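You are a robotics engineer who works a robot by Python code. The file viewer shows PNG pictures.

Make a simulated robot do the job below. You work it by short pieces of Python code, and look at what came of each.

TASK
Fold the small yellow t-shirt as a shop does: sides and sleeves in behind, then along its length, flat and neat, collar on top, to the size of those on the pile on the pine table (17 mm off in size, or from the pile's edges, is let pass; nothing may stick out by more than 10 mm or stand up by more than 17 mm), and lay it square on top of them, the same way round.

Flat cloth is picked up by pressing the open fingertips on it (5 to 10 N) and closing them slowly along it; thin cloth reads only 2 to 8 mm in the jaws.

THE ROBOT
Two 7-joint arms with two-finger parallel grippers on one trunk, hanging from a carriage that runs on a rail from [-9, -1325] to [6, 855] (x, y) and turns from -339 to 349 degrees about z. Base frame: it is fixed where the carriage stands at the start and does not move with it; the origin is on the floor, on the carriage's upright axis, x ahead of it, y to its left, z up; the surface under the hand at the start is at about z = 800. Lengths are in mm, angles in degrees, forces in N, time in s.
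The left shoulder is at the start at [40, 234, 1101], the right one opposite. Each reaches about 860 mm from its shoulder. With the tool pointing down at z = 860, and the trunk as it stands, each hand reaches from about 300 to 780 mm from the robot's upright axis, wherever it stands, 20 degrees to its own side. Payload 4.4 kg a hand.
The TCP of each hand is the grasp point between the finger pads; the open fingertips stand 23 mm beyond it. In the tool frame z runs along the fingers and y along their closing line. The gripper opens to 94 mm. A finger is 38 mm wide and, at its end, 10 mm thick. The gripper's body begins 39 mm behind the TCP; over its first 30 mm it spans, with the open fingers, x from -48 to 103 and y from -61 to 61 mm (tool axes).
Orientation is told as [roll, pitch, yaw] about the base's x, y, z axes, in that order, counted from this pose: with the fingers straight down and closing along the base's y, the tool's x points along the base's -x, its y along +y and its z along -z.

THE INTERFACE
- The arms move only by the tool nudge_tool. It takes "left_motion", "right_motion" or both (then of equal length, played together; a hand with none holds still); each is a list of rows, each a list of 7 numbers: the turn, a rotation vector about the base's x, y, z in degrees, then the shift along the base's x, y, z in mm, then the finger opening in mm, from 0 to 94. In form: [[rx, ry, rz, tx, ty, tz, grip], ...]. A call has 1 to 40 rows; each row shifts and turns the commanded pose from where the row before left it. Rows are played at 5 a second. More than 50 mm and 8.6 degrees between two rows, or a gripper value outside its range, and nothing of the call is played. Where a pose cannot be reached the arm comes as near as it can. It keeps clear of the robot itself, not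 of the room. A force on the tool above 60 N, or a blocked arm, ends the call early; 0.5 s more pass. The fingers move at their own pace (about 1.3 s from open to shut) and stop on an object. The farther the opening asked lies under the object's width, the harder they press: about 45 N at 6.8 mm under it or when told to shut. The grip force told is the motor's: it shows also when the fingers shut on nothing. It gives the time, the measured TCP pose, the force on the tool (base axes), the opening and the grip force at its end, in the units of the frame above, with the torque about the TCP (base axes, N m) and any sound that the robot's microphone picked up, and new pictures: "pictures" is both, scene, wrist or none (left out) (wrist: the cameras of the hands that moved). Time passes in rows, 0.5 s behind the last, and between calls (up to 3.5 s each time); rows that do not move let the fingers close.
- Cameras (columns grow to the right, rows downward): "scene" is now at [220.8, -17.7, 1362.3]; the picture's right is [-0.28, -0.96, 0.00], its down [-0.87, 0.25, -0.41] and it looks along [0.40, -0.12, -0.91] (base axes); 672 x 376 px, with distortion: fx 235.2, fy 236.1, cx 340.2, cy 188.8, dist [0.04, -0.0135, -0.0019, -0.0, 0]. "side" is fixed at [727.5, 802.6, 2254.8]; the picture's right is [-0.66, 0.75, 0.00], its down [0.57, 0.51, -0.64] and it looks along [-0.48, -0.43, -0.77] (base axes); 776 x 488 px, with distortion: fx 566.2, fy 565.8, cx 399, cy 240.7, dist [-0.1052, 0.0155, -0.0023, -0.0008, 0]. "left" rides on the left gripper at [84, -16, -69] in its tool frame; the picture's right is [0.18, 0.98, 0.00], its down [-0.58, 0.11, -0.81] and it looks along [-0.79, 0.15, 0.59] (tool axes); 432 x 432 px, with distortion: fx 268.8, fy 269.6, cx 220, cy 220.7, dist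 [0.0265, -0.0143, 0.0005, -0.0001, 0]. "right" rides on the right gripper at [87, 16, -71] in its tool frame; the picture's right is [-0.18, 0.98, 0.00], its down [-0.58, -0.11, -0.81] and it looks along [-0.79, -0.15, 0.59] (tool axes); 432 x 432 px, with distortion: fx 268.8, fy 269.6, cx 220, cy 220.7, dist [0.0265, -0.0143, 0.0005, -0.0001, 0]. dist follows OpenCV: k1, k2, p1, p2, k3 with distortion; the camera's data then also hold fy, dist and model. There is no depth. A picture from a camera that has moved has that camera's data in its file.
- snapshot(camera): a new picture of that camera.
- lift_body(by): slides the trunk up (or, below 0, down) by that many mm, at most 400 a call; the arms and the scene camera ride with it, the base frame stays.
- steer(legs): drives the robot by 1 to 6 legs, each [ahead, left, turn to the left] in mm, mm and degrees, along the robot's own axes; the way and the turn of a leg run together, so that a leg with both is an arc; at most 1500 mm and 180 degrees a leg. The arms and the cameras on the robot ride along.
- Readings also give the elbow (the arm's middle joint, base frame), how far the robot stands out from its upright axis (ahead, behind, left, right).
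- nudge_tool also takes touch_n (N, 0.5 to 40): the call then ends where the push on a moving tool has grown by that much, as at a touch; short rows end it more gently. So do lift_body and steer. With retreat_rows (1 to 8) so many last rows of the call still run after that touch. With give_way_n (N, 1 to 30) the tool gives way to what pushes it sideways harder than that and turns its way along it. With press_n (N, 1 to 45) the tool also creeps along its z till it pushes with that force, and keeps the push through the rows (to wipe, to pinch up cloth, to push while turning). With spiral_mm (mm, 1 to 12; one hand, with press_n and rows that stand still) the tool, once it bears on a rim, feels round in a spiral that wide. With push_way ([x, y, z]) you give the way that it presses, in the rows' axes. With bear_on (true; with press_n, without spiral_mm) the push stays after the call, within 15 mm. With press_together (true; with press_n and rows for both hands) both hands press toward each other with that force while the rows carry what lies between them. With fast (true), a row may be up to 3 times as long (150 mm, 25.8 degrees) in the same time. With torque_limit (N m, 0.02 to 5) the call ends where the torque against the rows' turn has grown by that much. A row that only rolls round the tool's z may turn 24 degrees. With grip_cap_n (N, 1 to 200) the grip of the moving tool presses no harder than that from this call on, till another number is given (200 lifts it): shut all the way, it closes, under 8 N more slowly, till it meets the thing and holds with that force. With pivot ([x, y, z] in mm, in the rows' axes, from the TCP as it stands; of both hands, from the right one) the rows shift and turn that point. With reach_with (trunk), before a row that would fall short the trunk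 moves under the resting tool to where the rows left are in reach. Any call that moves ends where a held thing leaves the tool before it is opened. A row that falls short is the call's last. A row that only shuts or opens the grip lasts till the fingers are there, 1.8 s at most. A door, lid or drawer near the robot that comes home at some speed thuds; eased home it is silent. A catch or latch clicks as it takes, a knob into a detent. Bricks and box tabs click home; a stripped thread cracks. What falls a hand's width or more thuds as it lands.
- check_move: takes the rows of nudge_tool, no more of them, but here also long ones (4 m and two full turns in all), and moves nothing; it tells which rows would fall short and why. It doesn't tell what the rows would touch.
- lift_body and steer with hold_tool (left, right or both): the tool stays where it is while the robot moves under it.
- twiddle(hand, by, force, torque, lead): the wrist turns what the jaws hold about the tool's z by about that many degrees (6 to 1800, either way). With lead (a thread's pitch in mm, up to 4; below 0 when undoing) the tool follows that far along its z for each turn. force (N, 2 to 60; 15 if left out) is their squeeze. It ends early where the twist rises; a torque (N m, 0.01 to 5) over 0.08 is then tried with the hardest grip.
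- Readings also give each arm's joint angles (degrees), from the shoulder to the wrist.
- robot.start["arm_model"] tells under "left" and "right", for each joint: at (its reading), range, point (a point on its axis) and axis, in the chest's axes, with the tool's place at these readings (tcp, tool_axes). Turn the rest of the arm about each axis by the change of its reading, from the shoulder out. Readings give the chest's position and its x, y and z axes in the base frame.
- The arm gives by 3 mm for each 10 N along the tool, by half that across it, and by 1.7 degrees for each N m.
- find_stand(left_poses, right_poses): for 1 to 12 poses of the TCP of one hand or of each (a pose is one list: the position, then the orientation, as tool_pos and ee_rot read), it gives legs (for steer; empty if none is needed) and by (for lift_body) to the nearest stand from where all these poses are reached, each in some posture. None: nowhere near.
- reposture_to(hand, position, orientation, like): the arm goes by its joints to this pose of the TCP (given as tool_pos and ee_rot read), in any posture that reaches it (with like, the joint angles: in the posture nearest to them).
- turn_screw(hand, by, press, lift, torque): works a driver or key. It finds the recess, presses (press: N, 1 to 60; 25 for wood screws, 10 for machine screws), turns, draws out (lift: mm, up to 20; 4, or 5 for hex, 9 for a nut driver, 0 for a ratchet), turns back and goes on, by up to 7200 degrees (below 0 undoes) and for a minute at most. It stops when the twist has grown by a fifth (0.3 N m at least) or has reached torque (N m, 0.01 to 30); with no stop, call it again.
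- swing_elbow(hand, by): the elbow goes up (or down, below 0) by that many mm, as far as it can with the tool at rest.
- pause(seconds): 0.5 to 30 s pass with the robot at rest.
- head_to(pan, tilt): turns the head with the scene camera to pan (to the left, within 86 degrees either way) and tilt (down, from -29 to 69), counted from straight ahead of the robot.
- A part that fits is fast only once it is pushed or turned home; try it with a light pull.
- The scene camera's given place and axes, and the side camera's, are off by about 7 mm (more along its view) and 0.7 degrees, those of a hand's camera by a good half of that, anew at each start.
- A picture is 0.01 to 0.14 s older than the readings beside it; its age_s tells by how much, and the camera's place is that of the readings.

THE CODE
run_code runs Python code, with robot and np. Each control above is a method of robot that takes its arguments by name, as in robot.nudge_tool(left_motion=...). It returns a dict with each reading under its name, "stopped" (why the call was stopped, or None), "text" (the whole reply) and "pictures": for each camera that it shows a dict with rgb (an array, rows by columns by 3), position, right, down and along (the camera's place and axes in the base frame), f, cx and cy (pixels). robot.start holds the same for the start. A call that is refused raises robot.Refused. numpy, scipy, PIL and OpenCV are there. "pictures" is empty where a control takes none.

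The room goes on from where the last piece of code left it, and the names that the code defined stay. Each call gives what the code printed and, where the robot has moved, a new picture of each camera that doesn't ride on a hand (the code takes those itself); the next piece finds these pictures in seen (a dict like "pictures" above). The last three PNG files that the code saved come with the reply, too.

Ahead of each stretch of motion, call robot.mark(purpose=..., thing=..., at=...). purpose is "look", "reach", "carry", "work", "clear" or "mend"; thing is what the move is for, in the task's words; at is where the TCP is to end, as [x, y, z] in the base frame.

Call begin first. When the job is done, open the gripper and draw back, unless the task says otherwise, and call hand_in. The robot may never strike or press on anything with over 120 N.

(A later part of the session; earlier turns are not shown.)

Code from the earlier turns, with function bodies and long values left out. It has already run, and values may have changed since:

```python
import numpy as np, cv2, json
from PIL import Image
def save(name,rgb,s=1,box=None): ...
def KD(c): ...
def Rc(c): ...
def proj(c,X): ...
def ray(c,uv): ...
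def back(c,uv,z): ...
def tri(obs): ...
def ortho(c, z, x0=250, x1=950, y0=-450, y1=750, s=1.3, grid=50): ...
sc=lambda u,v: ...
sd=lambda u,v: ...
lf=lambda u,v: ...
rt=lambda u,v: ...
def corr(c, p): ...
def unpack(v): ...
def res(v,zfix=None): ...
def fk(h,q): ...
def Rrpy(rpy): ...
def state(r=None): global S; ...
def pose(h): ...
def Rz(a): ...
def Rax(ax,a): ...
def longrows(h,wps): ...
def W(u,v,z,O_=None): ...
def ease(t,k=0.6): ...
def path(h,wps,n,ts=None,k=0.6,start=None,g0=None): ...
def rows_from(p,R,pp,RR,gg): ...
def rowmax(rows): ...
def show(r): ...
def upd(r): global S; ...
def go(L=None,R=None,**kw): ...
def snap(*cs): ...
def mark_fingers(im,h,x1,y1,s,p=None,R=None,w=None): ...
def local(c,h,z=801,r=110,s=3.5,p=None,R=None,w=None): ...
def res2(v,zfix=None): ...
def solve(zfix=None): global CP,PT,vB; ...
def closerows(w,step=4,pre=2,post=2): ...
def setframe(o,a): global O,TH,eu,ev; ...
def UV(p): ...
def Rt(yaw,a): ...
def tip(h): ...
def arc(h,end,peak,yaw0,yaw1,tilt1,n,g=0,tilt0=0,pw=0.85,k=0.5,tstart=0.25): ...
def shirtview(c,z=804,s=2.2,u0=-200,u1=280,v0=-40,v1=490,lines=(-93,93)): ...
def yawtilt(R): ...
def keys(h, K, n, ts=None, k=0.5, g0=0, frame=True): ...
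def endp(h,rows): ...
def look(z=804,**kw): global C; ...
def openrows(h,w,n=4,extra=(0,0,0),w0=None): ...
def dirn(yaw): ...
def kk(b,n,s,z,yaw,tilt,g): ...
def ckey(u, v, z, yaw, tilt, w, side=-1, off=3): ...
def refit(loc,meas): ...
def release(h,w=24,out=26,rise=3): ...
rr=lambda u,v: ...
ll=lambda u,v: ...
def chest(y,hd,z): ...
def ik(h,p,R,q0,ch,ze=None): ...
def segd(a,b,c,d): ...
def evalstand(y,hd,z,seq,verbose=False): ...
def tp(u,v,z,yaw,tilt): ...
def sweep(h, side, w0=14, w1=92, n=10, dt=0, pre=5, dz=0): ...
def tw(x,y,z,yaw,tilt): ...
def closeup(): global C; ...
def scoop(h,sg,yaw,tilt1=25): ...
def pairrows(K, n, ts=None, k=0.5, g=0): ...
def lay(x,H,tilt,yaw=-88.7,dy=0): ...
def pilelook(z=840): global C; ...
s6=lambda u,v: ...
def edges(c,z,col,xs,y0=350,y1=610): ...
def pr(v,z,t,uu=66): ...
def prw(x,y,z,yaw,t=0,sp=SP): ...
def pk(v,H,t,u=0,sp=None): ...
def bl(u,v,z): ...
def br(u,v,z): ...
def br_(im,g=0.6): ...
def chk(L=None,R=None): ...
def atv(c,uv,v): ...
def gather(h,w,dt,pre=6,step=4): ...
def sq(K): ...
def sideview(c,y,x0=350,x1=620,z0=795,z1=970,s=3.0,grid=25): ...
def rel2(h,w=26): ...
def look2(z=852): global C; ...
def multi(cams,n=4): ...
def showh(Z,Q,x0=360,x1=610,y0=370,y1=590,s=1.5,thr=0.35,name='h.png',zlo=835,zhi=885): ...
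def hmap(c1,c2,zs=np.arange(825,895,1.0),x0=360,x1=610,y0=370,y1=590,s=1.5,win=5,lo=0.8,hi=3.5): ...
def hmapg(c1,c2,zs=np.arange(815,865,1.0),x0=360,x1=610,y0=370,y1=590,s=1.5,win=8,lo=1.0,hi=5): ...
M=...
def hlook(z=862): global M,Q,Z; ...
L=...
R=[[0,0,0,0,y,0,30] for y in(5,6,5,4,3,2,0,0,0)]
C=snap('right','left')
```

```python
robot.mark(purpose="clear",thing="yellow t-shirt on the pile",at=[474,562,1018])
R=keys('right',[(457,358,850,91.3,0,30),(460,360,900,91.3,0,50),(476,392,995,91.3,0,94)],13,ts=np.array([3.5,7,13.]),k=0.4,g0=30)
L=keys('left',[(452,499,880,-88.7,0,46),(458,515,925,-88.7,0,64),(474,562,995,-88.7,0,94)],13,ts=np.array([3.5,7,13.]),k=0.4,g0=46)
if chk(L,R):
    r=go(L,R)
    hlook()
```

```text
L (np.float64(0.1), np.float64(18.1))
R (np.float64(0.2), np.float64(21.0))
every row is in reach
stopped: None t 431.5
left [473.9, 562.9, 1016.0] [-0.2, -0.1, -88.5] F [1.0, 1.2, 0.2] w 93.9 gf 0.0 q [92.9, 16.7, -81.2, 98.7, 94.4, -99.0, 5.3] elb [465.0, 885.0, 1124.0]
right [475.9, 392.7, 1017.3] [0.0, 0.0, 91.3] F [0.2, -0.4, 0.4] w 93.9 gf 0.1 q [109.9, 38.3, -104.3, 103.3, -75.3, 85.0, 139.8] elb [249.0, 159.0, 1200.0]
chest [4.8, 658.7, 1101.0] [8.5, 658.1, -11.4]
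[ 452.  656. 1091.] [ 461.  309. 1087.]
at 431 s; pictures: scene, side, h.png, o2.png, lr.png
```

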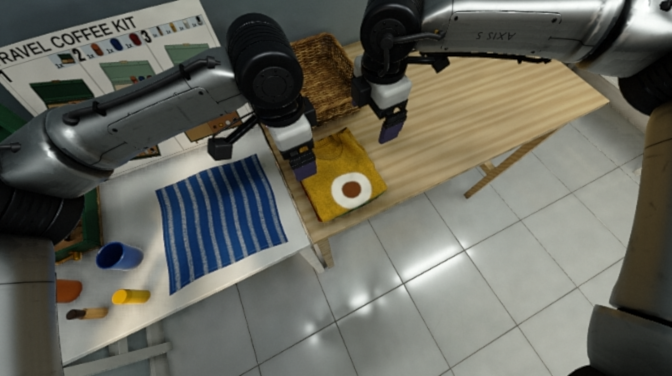

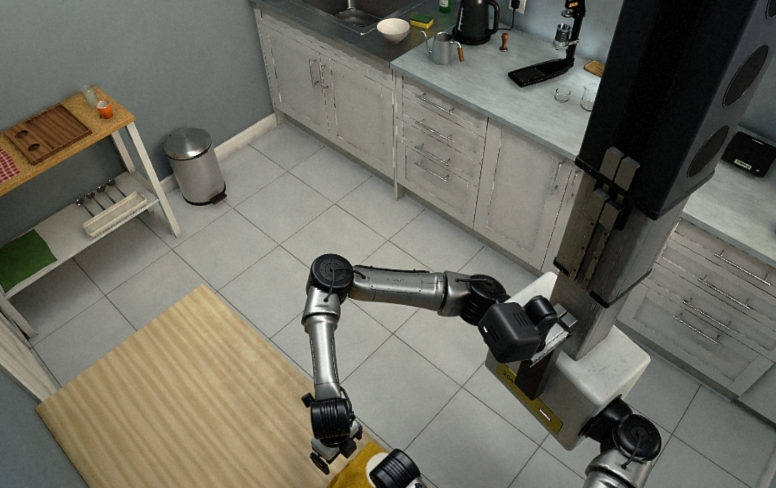

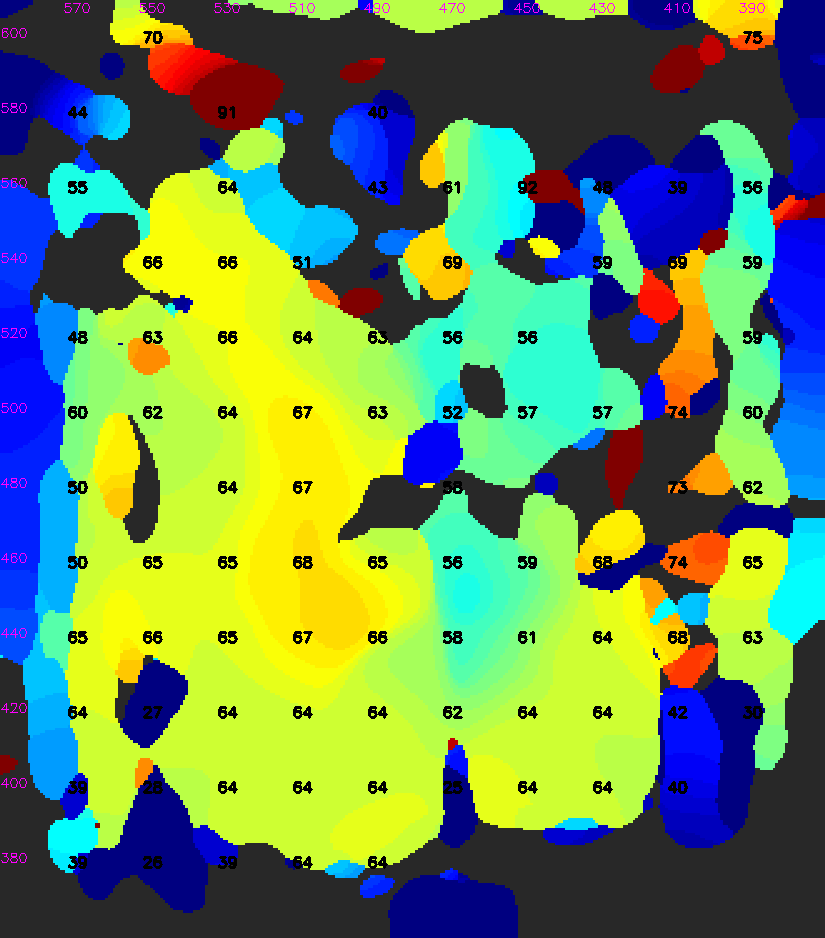

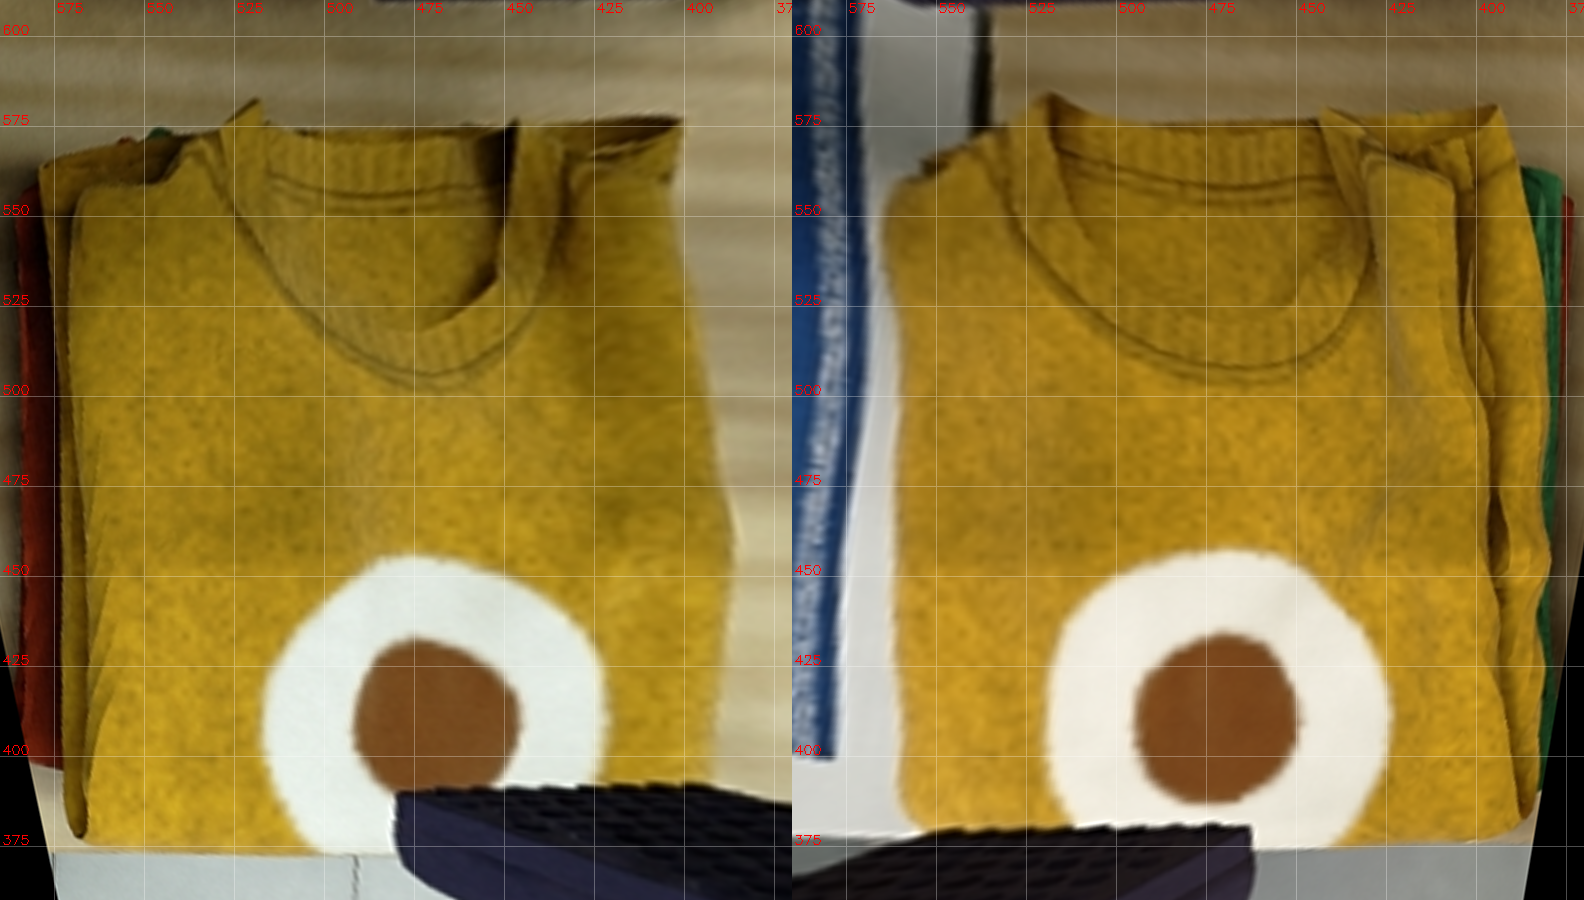

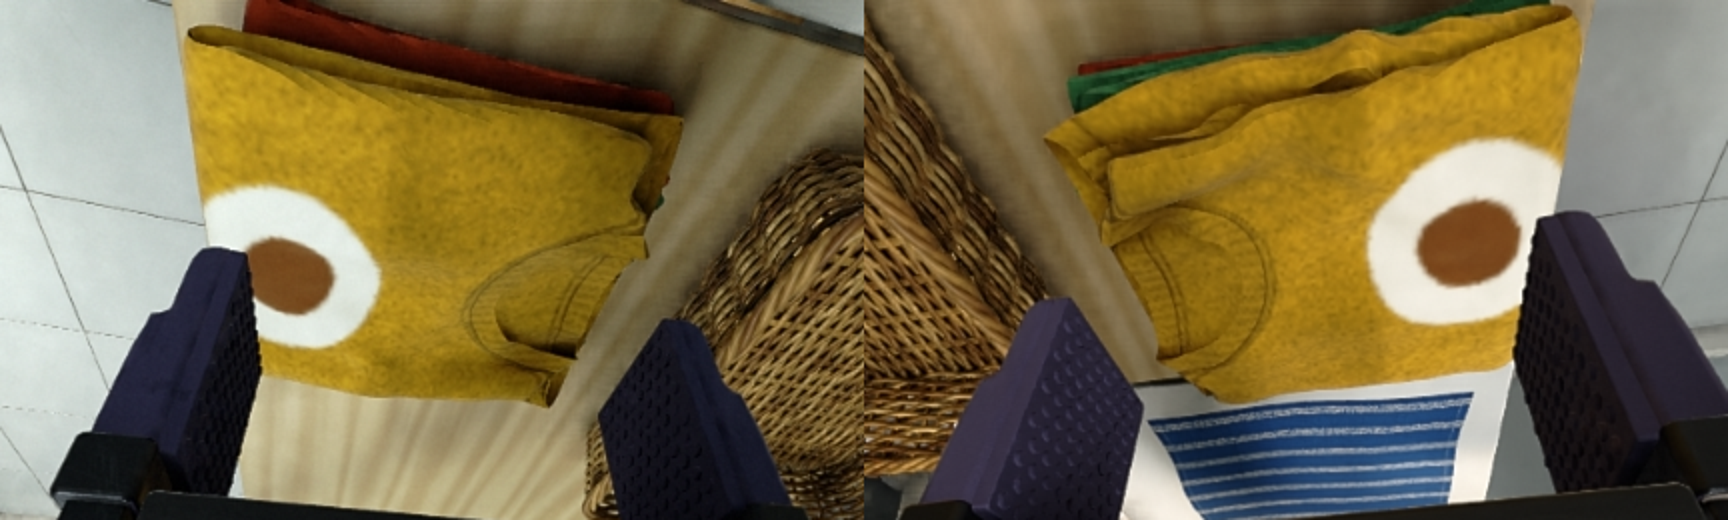

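```python
M_before=M
robot.mark(purpose="work",thing="draw the yellow t-shirt's top layer forward over the hem",at=[544,545,879])
L=keys('left',[(522,548,920,-88.7,0,24),(532,545,876,-88.7,0,14),(532,545,855,-88.7,0,14)],14,ts=np.array([6.5,10,14.]),k=0.4,g0=94)
R=keys('right',[(524,421,920,91.3,0,24),(534,428,877,91.3,0,14),(534,428,855,91.3,0,14)],14,ts=np.array([6.5,10,14.]),k=0.4,g0=94)
if chk(L,R):
    r=go(L,R)
    print(np.round(tip('left'),1),np.round(tip('right'),1))
    C=snap('left','right','scene'); Cb=C
    save('lr0.png',np.hstack([C['left']['rgb'][0:300,0:432],C['right']['rgb'][0:300,0:432]]),2)
```

```text
L (np.float64(0.1), np.float64(17.9))
R (np.float64(0.0), np.float64(17.6))
every row is in reach
stopped: None t 434.5
left [532.0, 544.3, 878.0] [-0.2, -0.1, -88.6] F [-0.7, -1.9, 1.9] w 14.3 gf 0.1 q [82.3, 13.3, -88.9, 85.1, 82.8, -88.7, -5.6] elb [462.0, 864.0, 1051.0]
right [533.8, 427.3, 878.1] [-0.1, -0.2, 91.3] F [0.1, -0.3, 3.7] w 13.9 gf 0.1 q [96.4, 27.8, -109.3, 90.5, -84.2, 73.5, 138.3] elb [307.0, 208.0, 1129.1]
chest [5.0, 658.6, 1100.5] [8.5, 658.1, -11.4]
[531.9 544.3 855. ] [533.8 427.4 855.1]
at 435 s; pictures: scene, side, lr0.png
```

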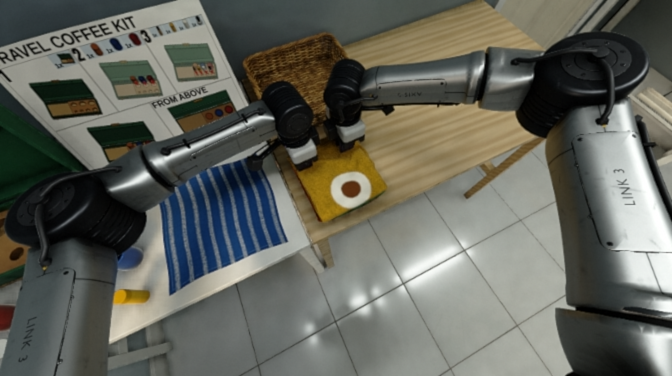

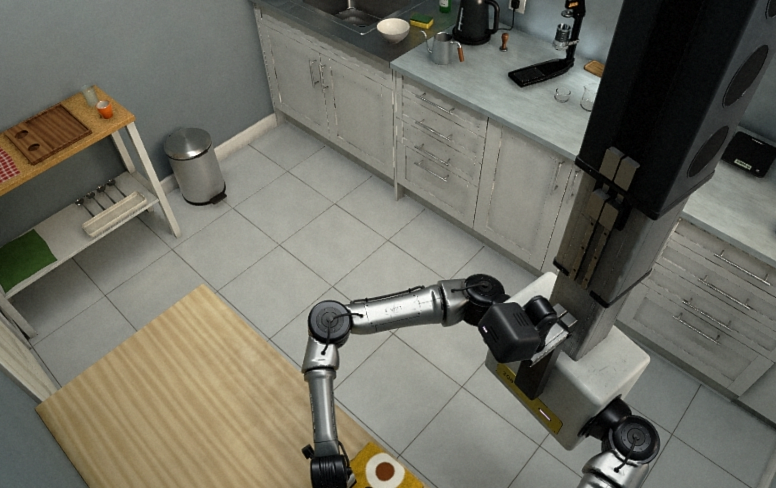

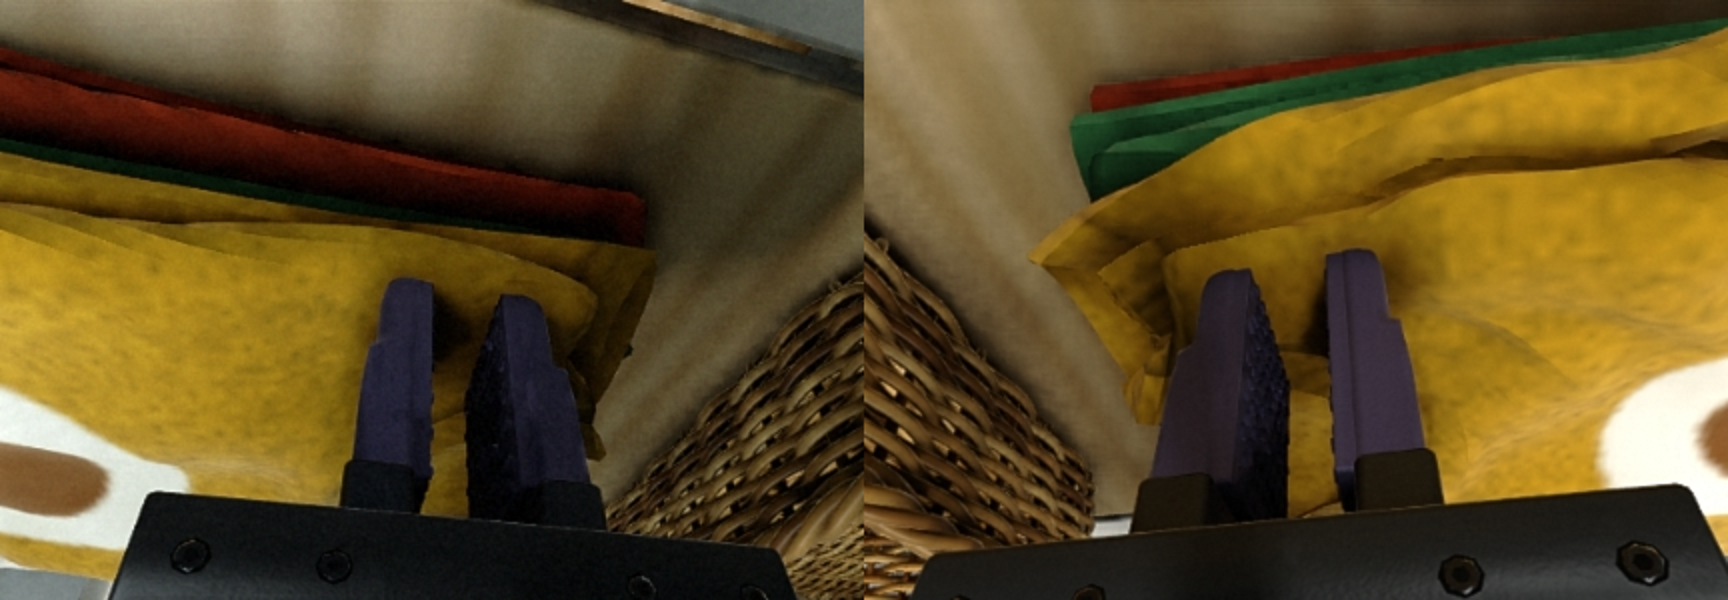

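```python
L=[[0,0,0,x,0,0,14] for x in(1.2,2,2.3,2.3,2,1.2)]
r=go(L,L)
print(np.round(tip('left'),1),np.round(tip('right'),1))
C=snap('left','right','scene','side')
save('lr0.png',np.hstack([C['left']['rgb'][0:300,0:432],C['right']['rgb'][0:300,0:432]]),2)
Image.fromarray(np.hstack([ortho(c['scene'],858,340,620,350,610,3,25) for c in(Cb,C)])).save('o2.png')
```

```text
stopped: None t 436.2
left [542.9, 544.8, 878.1] [-0.3, -0.1, -88.6] F [-0.9, -1.4, 1.2] w 14.3 gf 0.1 q [82.3, 13.0, -88.7, 82.7, 82.9, -88.6, -7.6] elb [462.0, 861.0, 1052.0]
right [544.2, 427.9, 878.5] [0.0, -0.2, 91.3] F [-1.1, 0.3, 2.0] w 13.9 gf 0.1 q [96.0, 26.6, -109.0, 87.8, -83.7, 73.9, 136.8] elb [311.0, 215.0, 1127.0]
chest [4.9, 658.7, 1100.5] [8.5, 658.1, -11.4]
[542.8 544.8 855.1] [544.2 428.  855.5]
at 437 s; pictures: scene, side, lr0.png, o2.png
```

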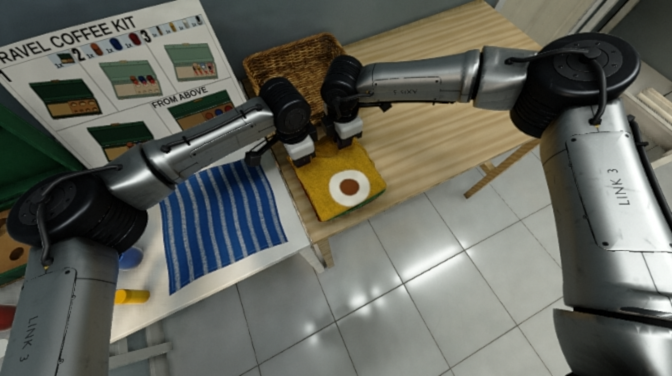

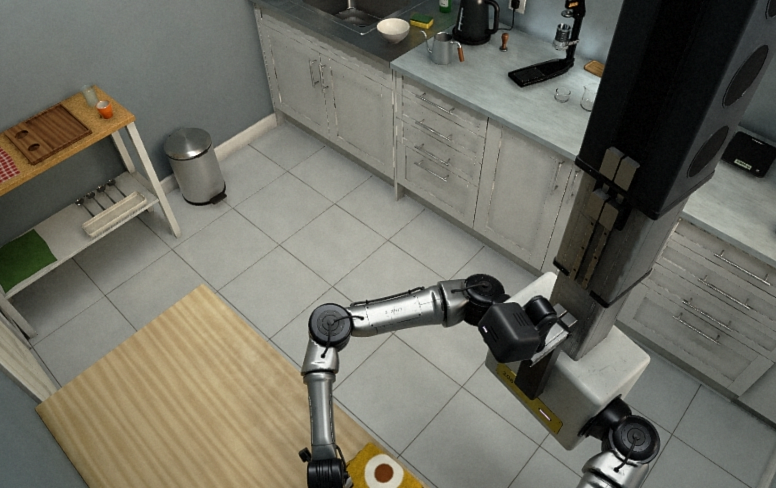

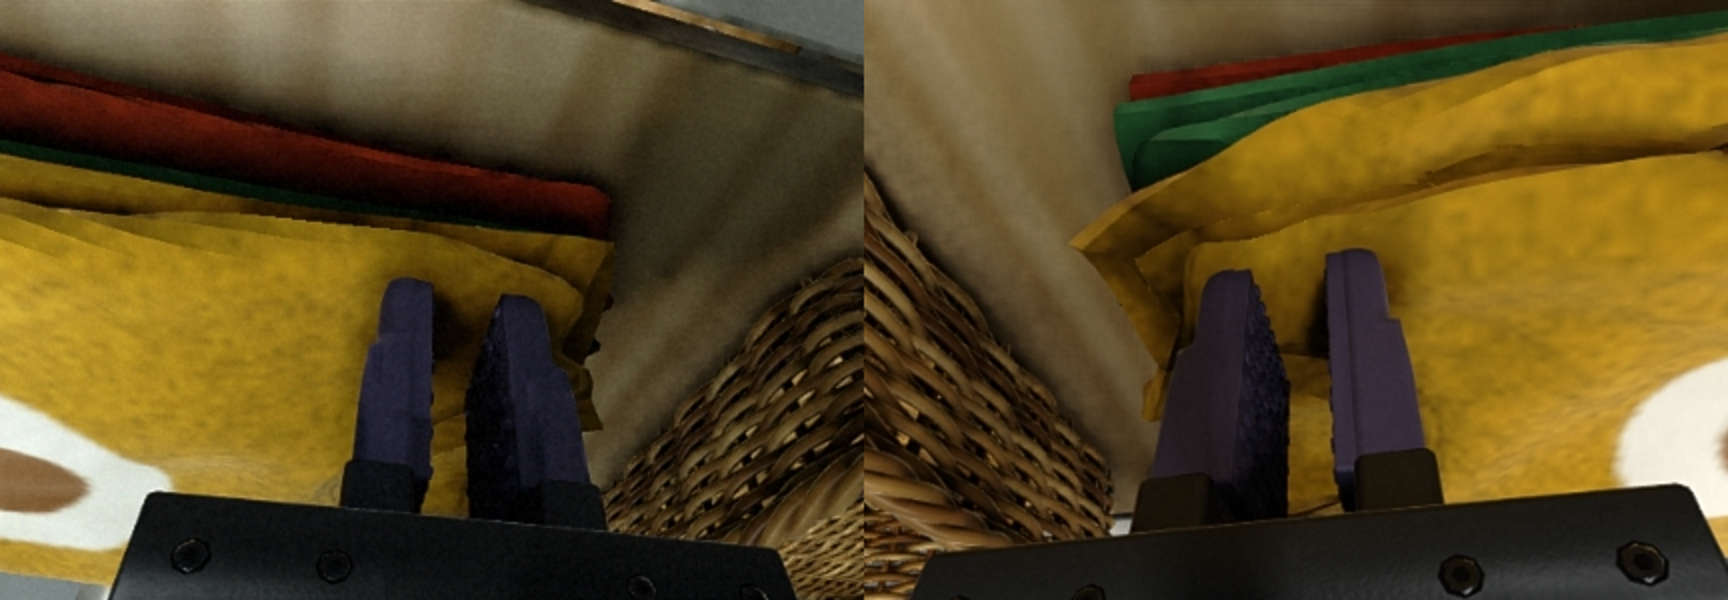

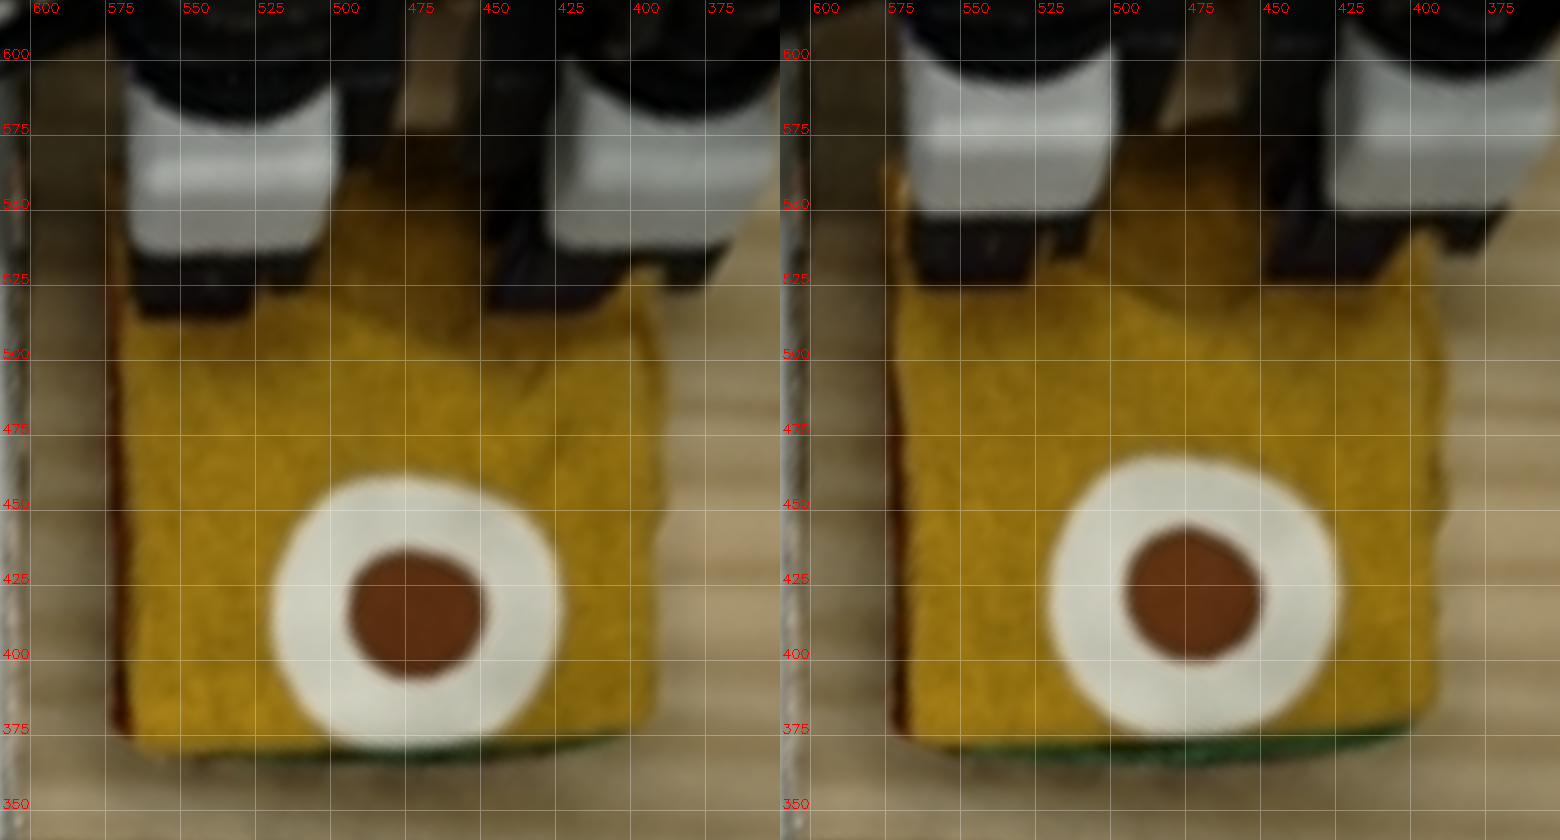

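```python
L=[[0,0,0,x,0,0,14] for x in(1.2,1.9,1.9,1.5,1.0)]
r=go(L,L)
print(np.round(tip('left'),1),np.round(tip('right'),1))
C=snap('left','right','scene','side')
save('lr0.png',np.hstack([C['left']['rgb'][0:300,0:432],C['right']['rgb'][0:300,0:432]]),2)
Image.fromarray(np.hstack([ortho(c['scene'],858,340,620,350,610,3,25) for c in(Cb,C)])).save('o2.png')
```

```text
stopped: None t 438.0
left [550.1, 544.9, 878.2] [-0.3, -0.1, -88.6] F [0.3, -1.3, 0.9] w 14.3 gf 0.4 q [82.4, 12.7, -88.5, 81.1, 83.0, -88.6, -9.0] elb [462.0, 860.0, 1052.0]
right [551.8, 427.8, 878.5] [0.0, -0.2, 91.3] F [-0.1, -0.6, 0.9] w 13.9 gf 0.0 q [95.7, 25.8, -108.7, 85.7, -83.3, 74.1, 135.6] elb [314.0, 219.0, 1125.0]
chest [4.8, 658.6, 1100.5] [8.5, 658.1, -11.4]
[550.  544.9 855.2] [551.8 427.9 855.5]
at 438 s; pictures: scene, side, lr0.png, o2.png
```

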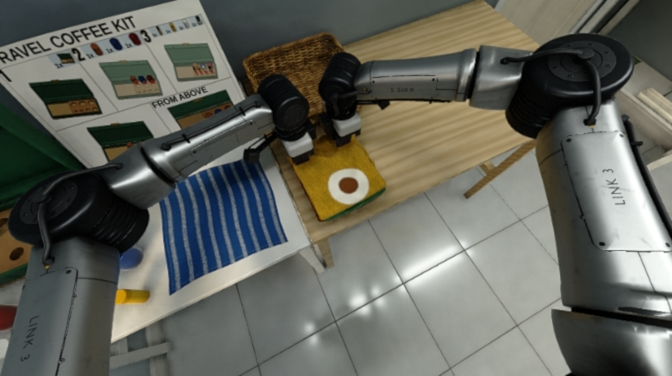

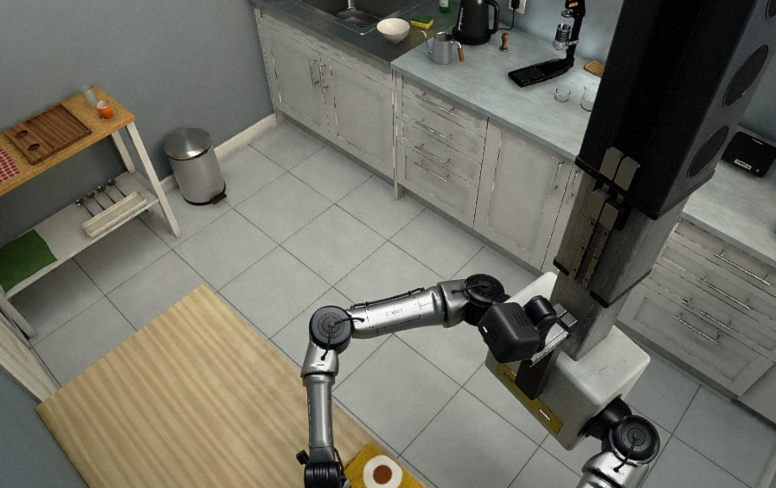

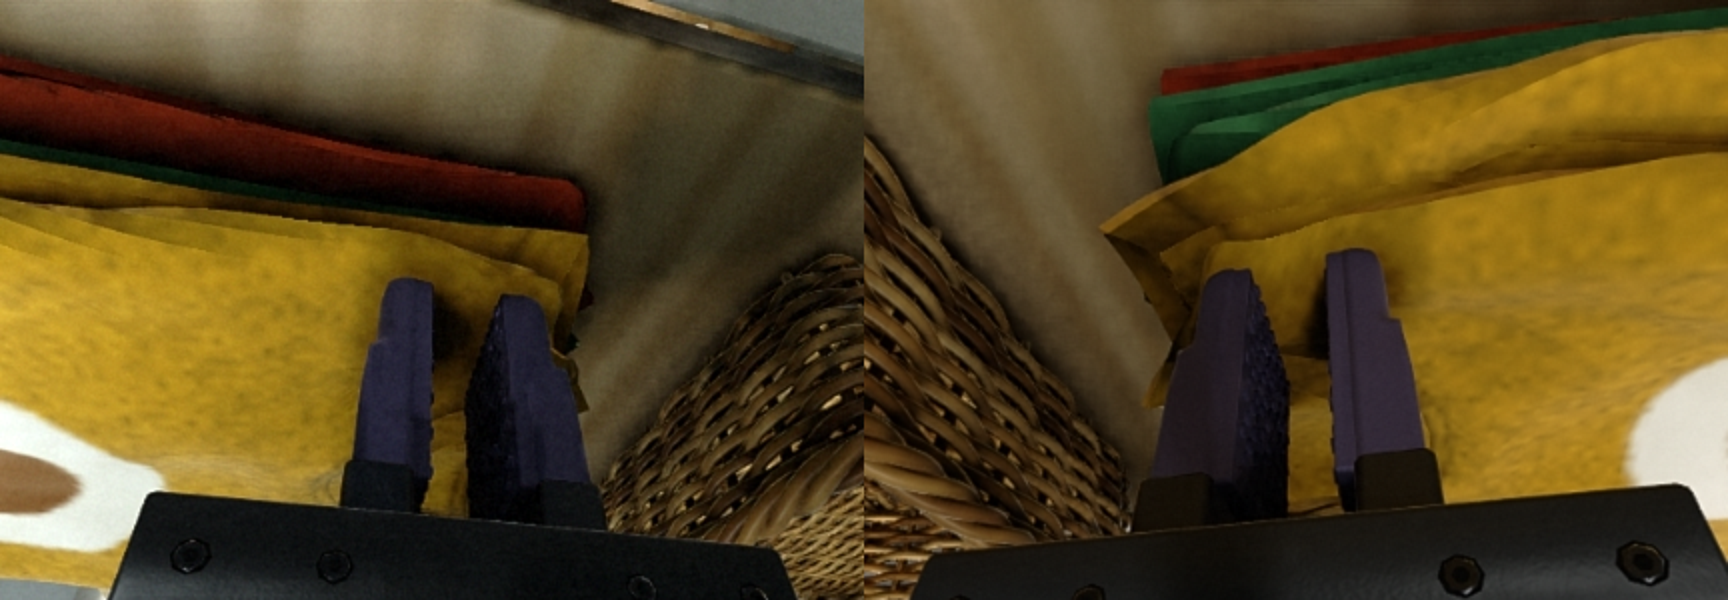

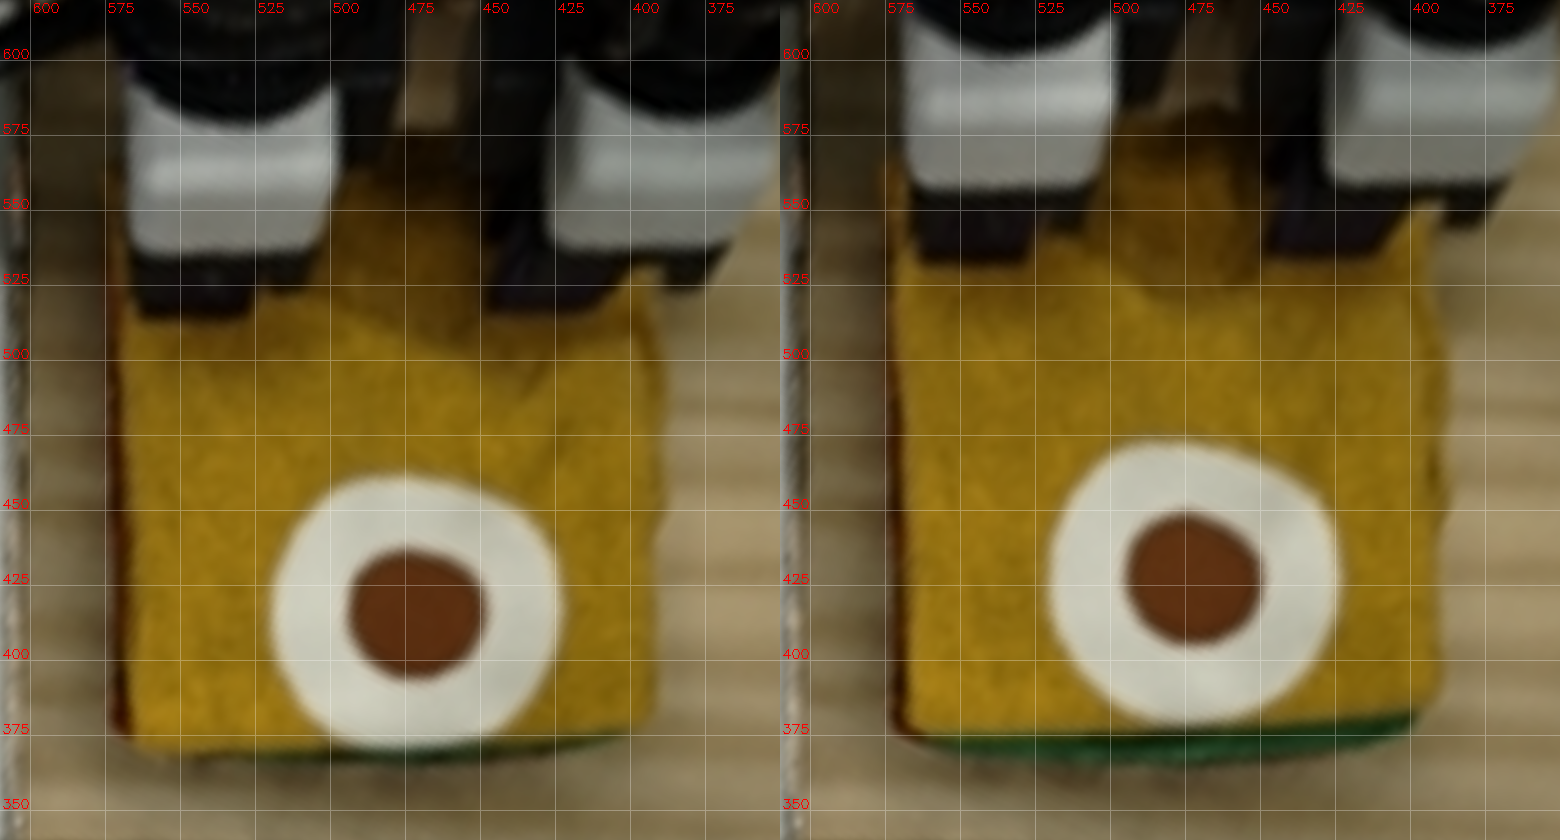

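```python
robot.mark(purpose="clear",thing="yellow t-shirt on the pile",at=[486,558,1003])
L=keys('left',[(550,545,882,-88.7,0,14),(525,550,930,-88.7,0,55),(486,558,980,-88.7,0,94)],12,ts=np.array([3.5,7.5,12.]),k=0.4,g0=14)
R=keys('right',[(552,428,882,91.3,0,14),(527,415,930,91.3,0,55),(488,398,980,91.3,0,94)],12,ts=np.array([3.5,7.5,12.]),k=0.4,g0=14)
if chk(L,R):
    r=go(L,R)
    hlook()
```

```text
L (np.float64(0.1), np.float64(18.5))
R (np.float64(0.2), np.float64(19.1))
every row is in reach
stopped: None t 441.0
left [486.4, 557.9, 1002.2] [0.2, 0.3, -89.0] F [1.2, -2.3, 1.5] w 93.9 gf 0.1 q [92.3, 15.9, -82.8, 96.2, 92.9, -97.8, 2.9] elb [465.0, 880.0, 1120.0]
right [488.7, 397.6, 1002.6] [-0.3, 0.2, 91.3] F [1.0, 0.5, -0.9] w 93.9 gf 0.1 q [108.4, 36.5, -105.1, 101.2, -76.7, 83.4, 139.5] elb [259.0, 167.0, 1194.0]
chest [5.0, 658.7, 1101.7] [8.5, 658.1, -11.4]
[ 465.  650. 1078.] [ 474.  315. 1072.]
at 441 s; pictures: scene, side, h.png, o2.png, lr.png
```

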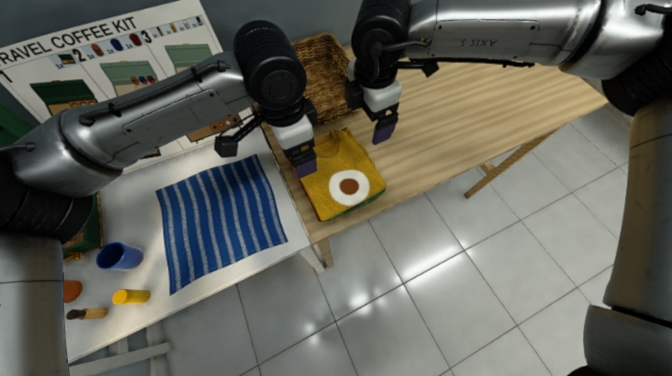

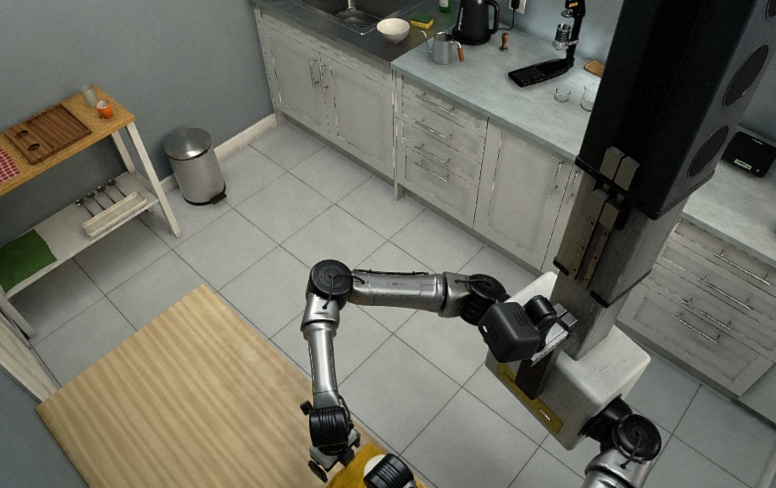

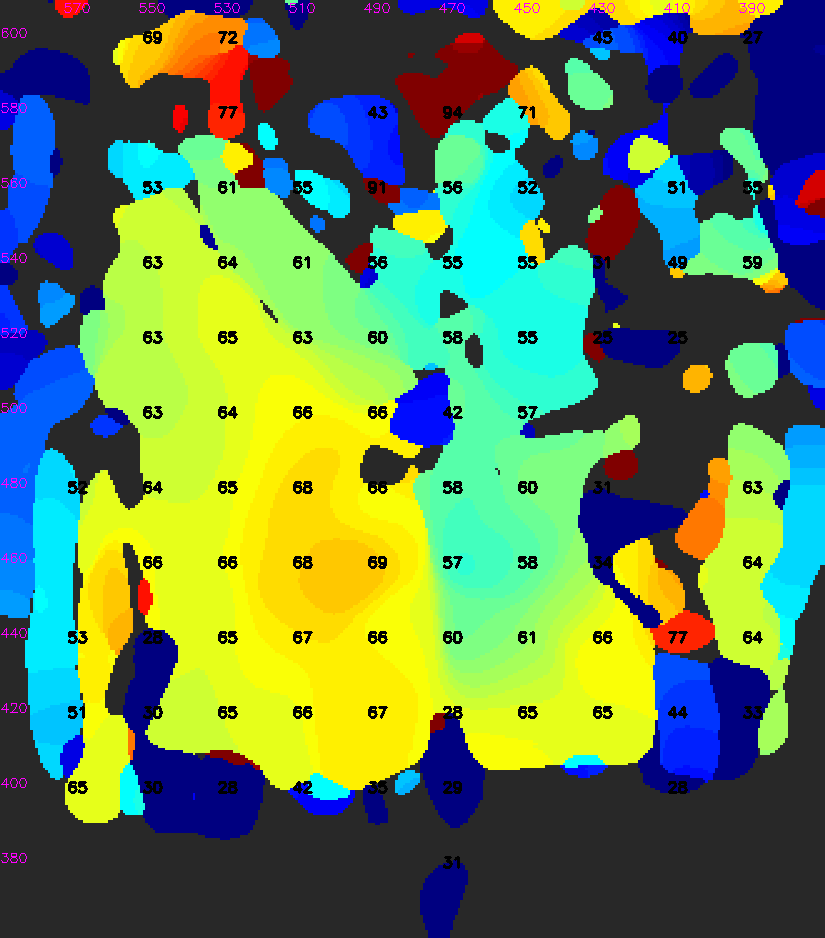

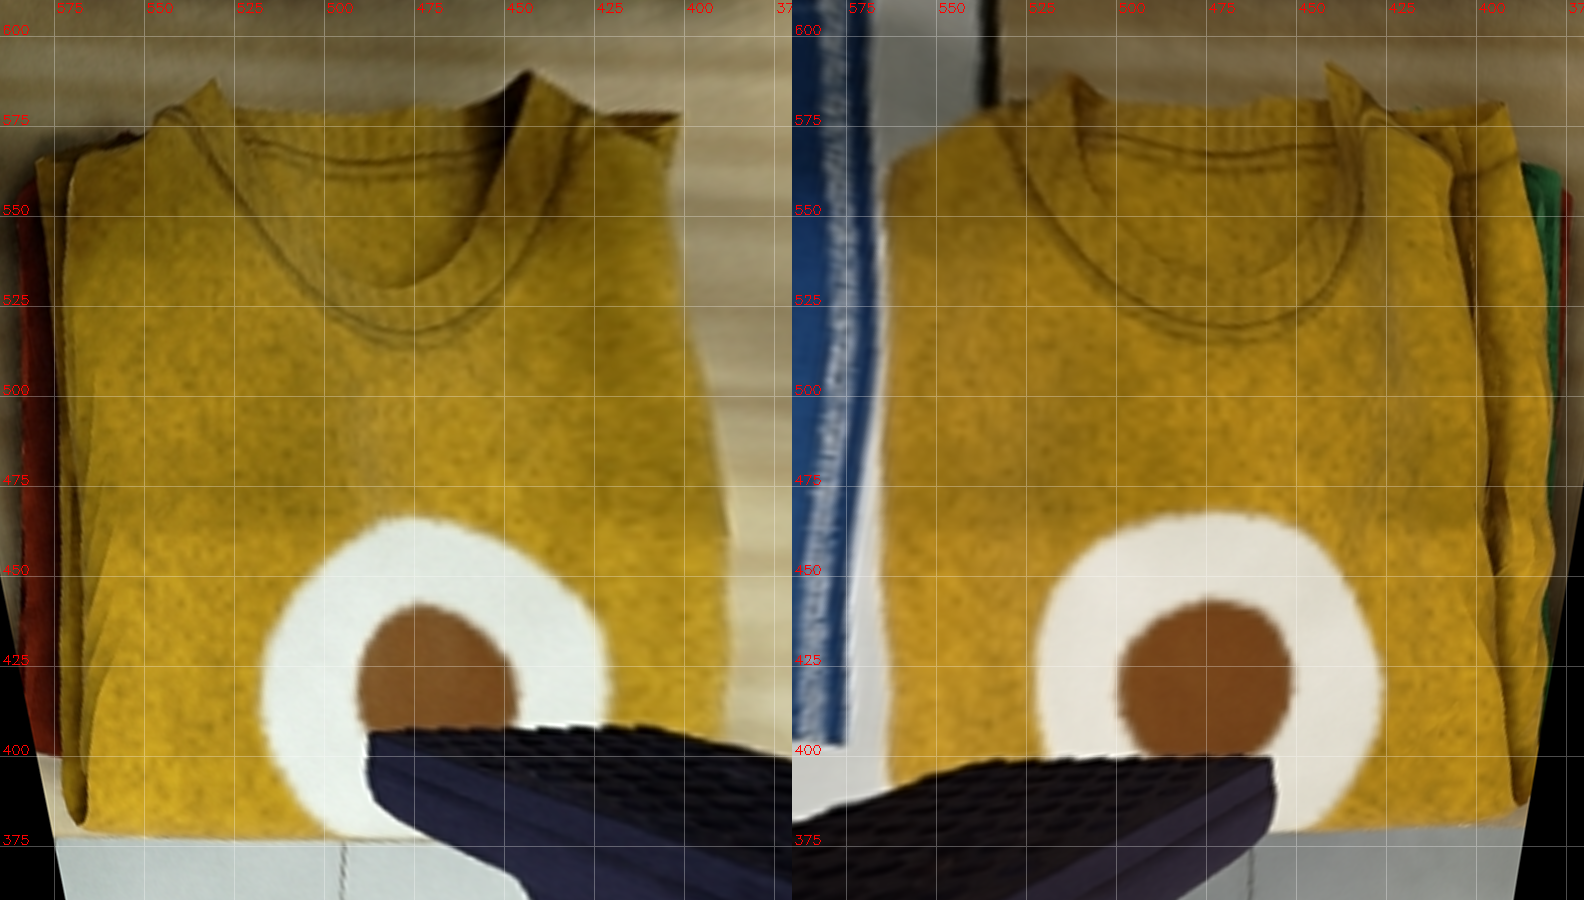

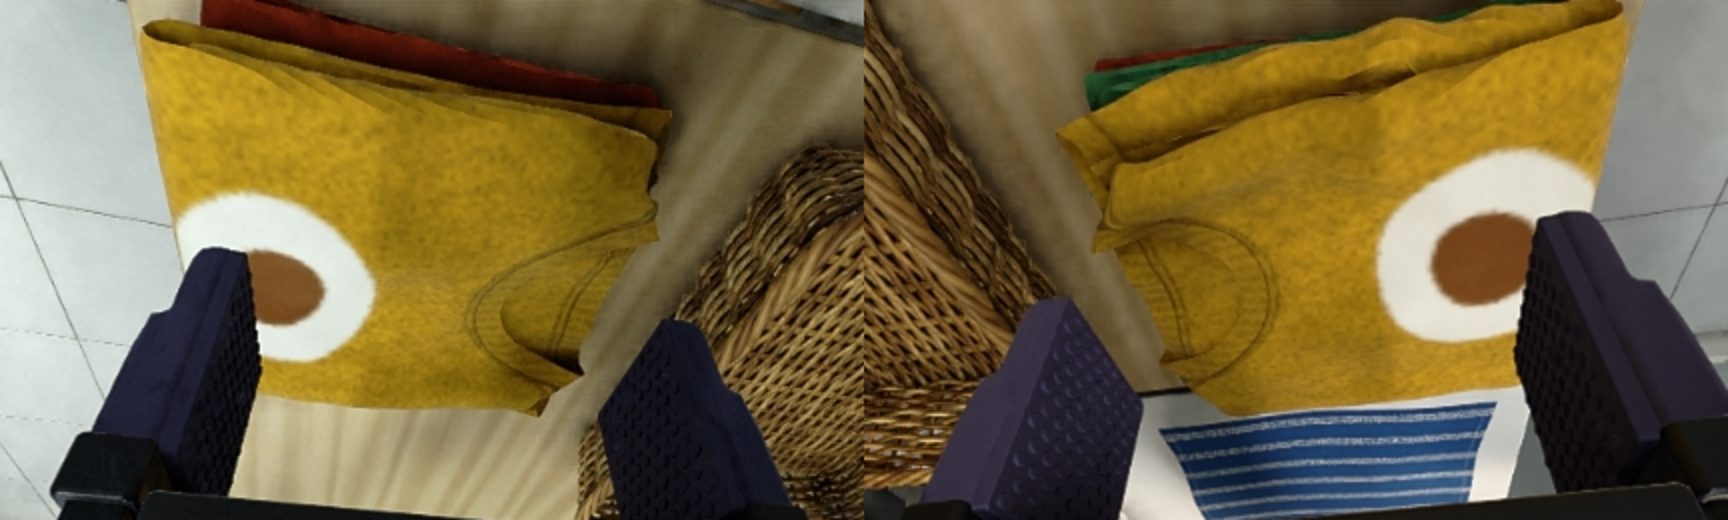

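```python
robot.mark(purpose="work",thing="tuck in the yellow t-shirt's left hem corner",at=[550,585,869])
L=keys('left',[(535,598,915,-88.7,0,30),(549,608,868,-88.7,0,14),(550,606,847,-88.7,0,14),(550,596,846,-88.7,0,14),(550,585,846,-88.7,0,14),(550,585,846,-88.7,0,14)],20,ts=np.array([6,9.5,12.5,15,18,20.]),k=0.25,g0=94)
if chk(L,None):
    r=go(L,None)
    print(np.round(tip('left'),1))
    C=snap('left','right','scene')
    save('lr0.png',np.hstack([C['left']['rgb'][0:300,0:432],C['right']['rgb'][0:300,0:432]]),2)
```

```text
L (np.float64(0.3), np.float64(17.8))
every row is in reach
stopped: None t 445.7
left [549.4, 584.5, 869.0] [0.0, -0.2, -88.7] F [1.1, -0.9, 1.1] w 15.2 gf 0.0 q [81.5, 18.8, -89.1, 87.3, 82.1, -87.6, -8.8] elb [461.0, 900.0, 1048.0]
right [487.9, 398.2, 1002.3] [-0.3, 0.2, 91.3] F [0.9, -0.3, -0.4] w 93.9 gf 0.1 q [108.4, 36.6, -105.1, 101.4, -76.6, 83.5, 139.6] elb [259.0, 166.0, 1194.0]
chest [4.9, 658.7, 1101.0] [8.5, 658.1, -11.4]
[549.4 584.4 846. ]
at 446 s; pictures: scene, side, lr0.png
```

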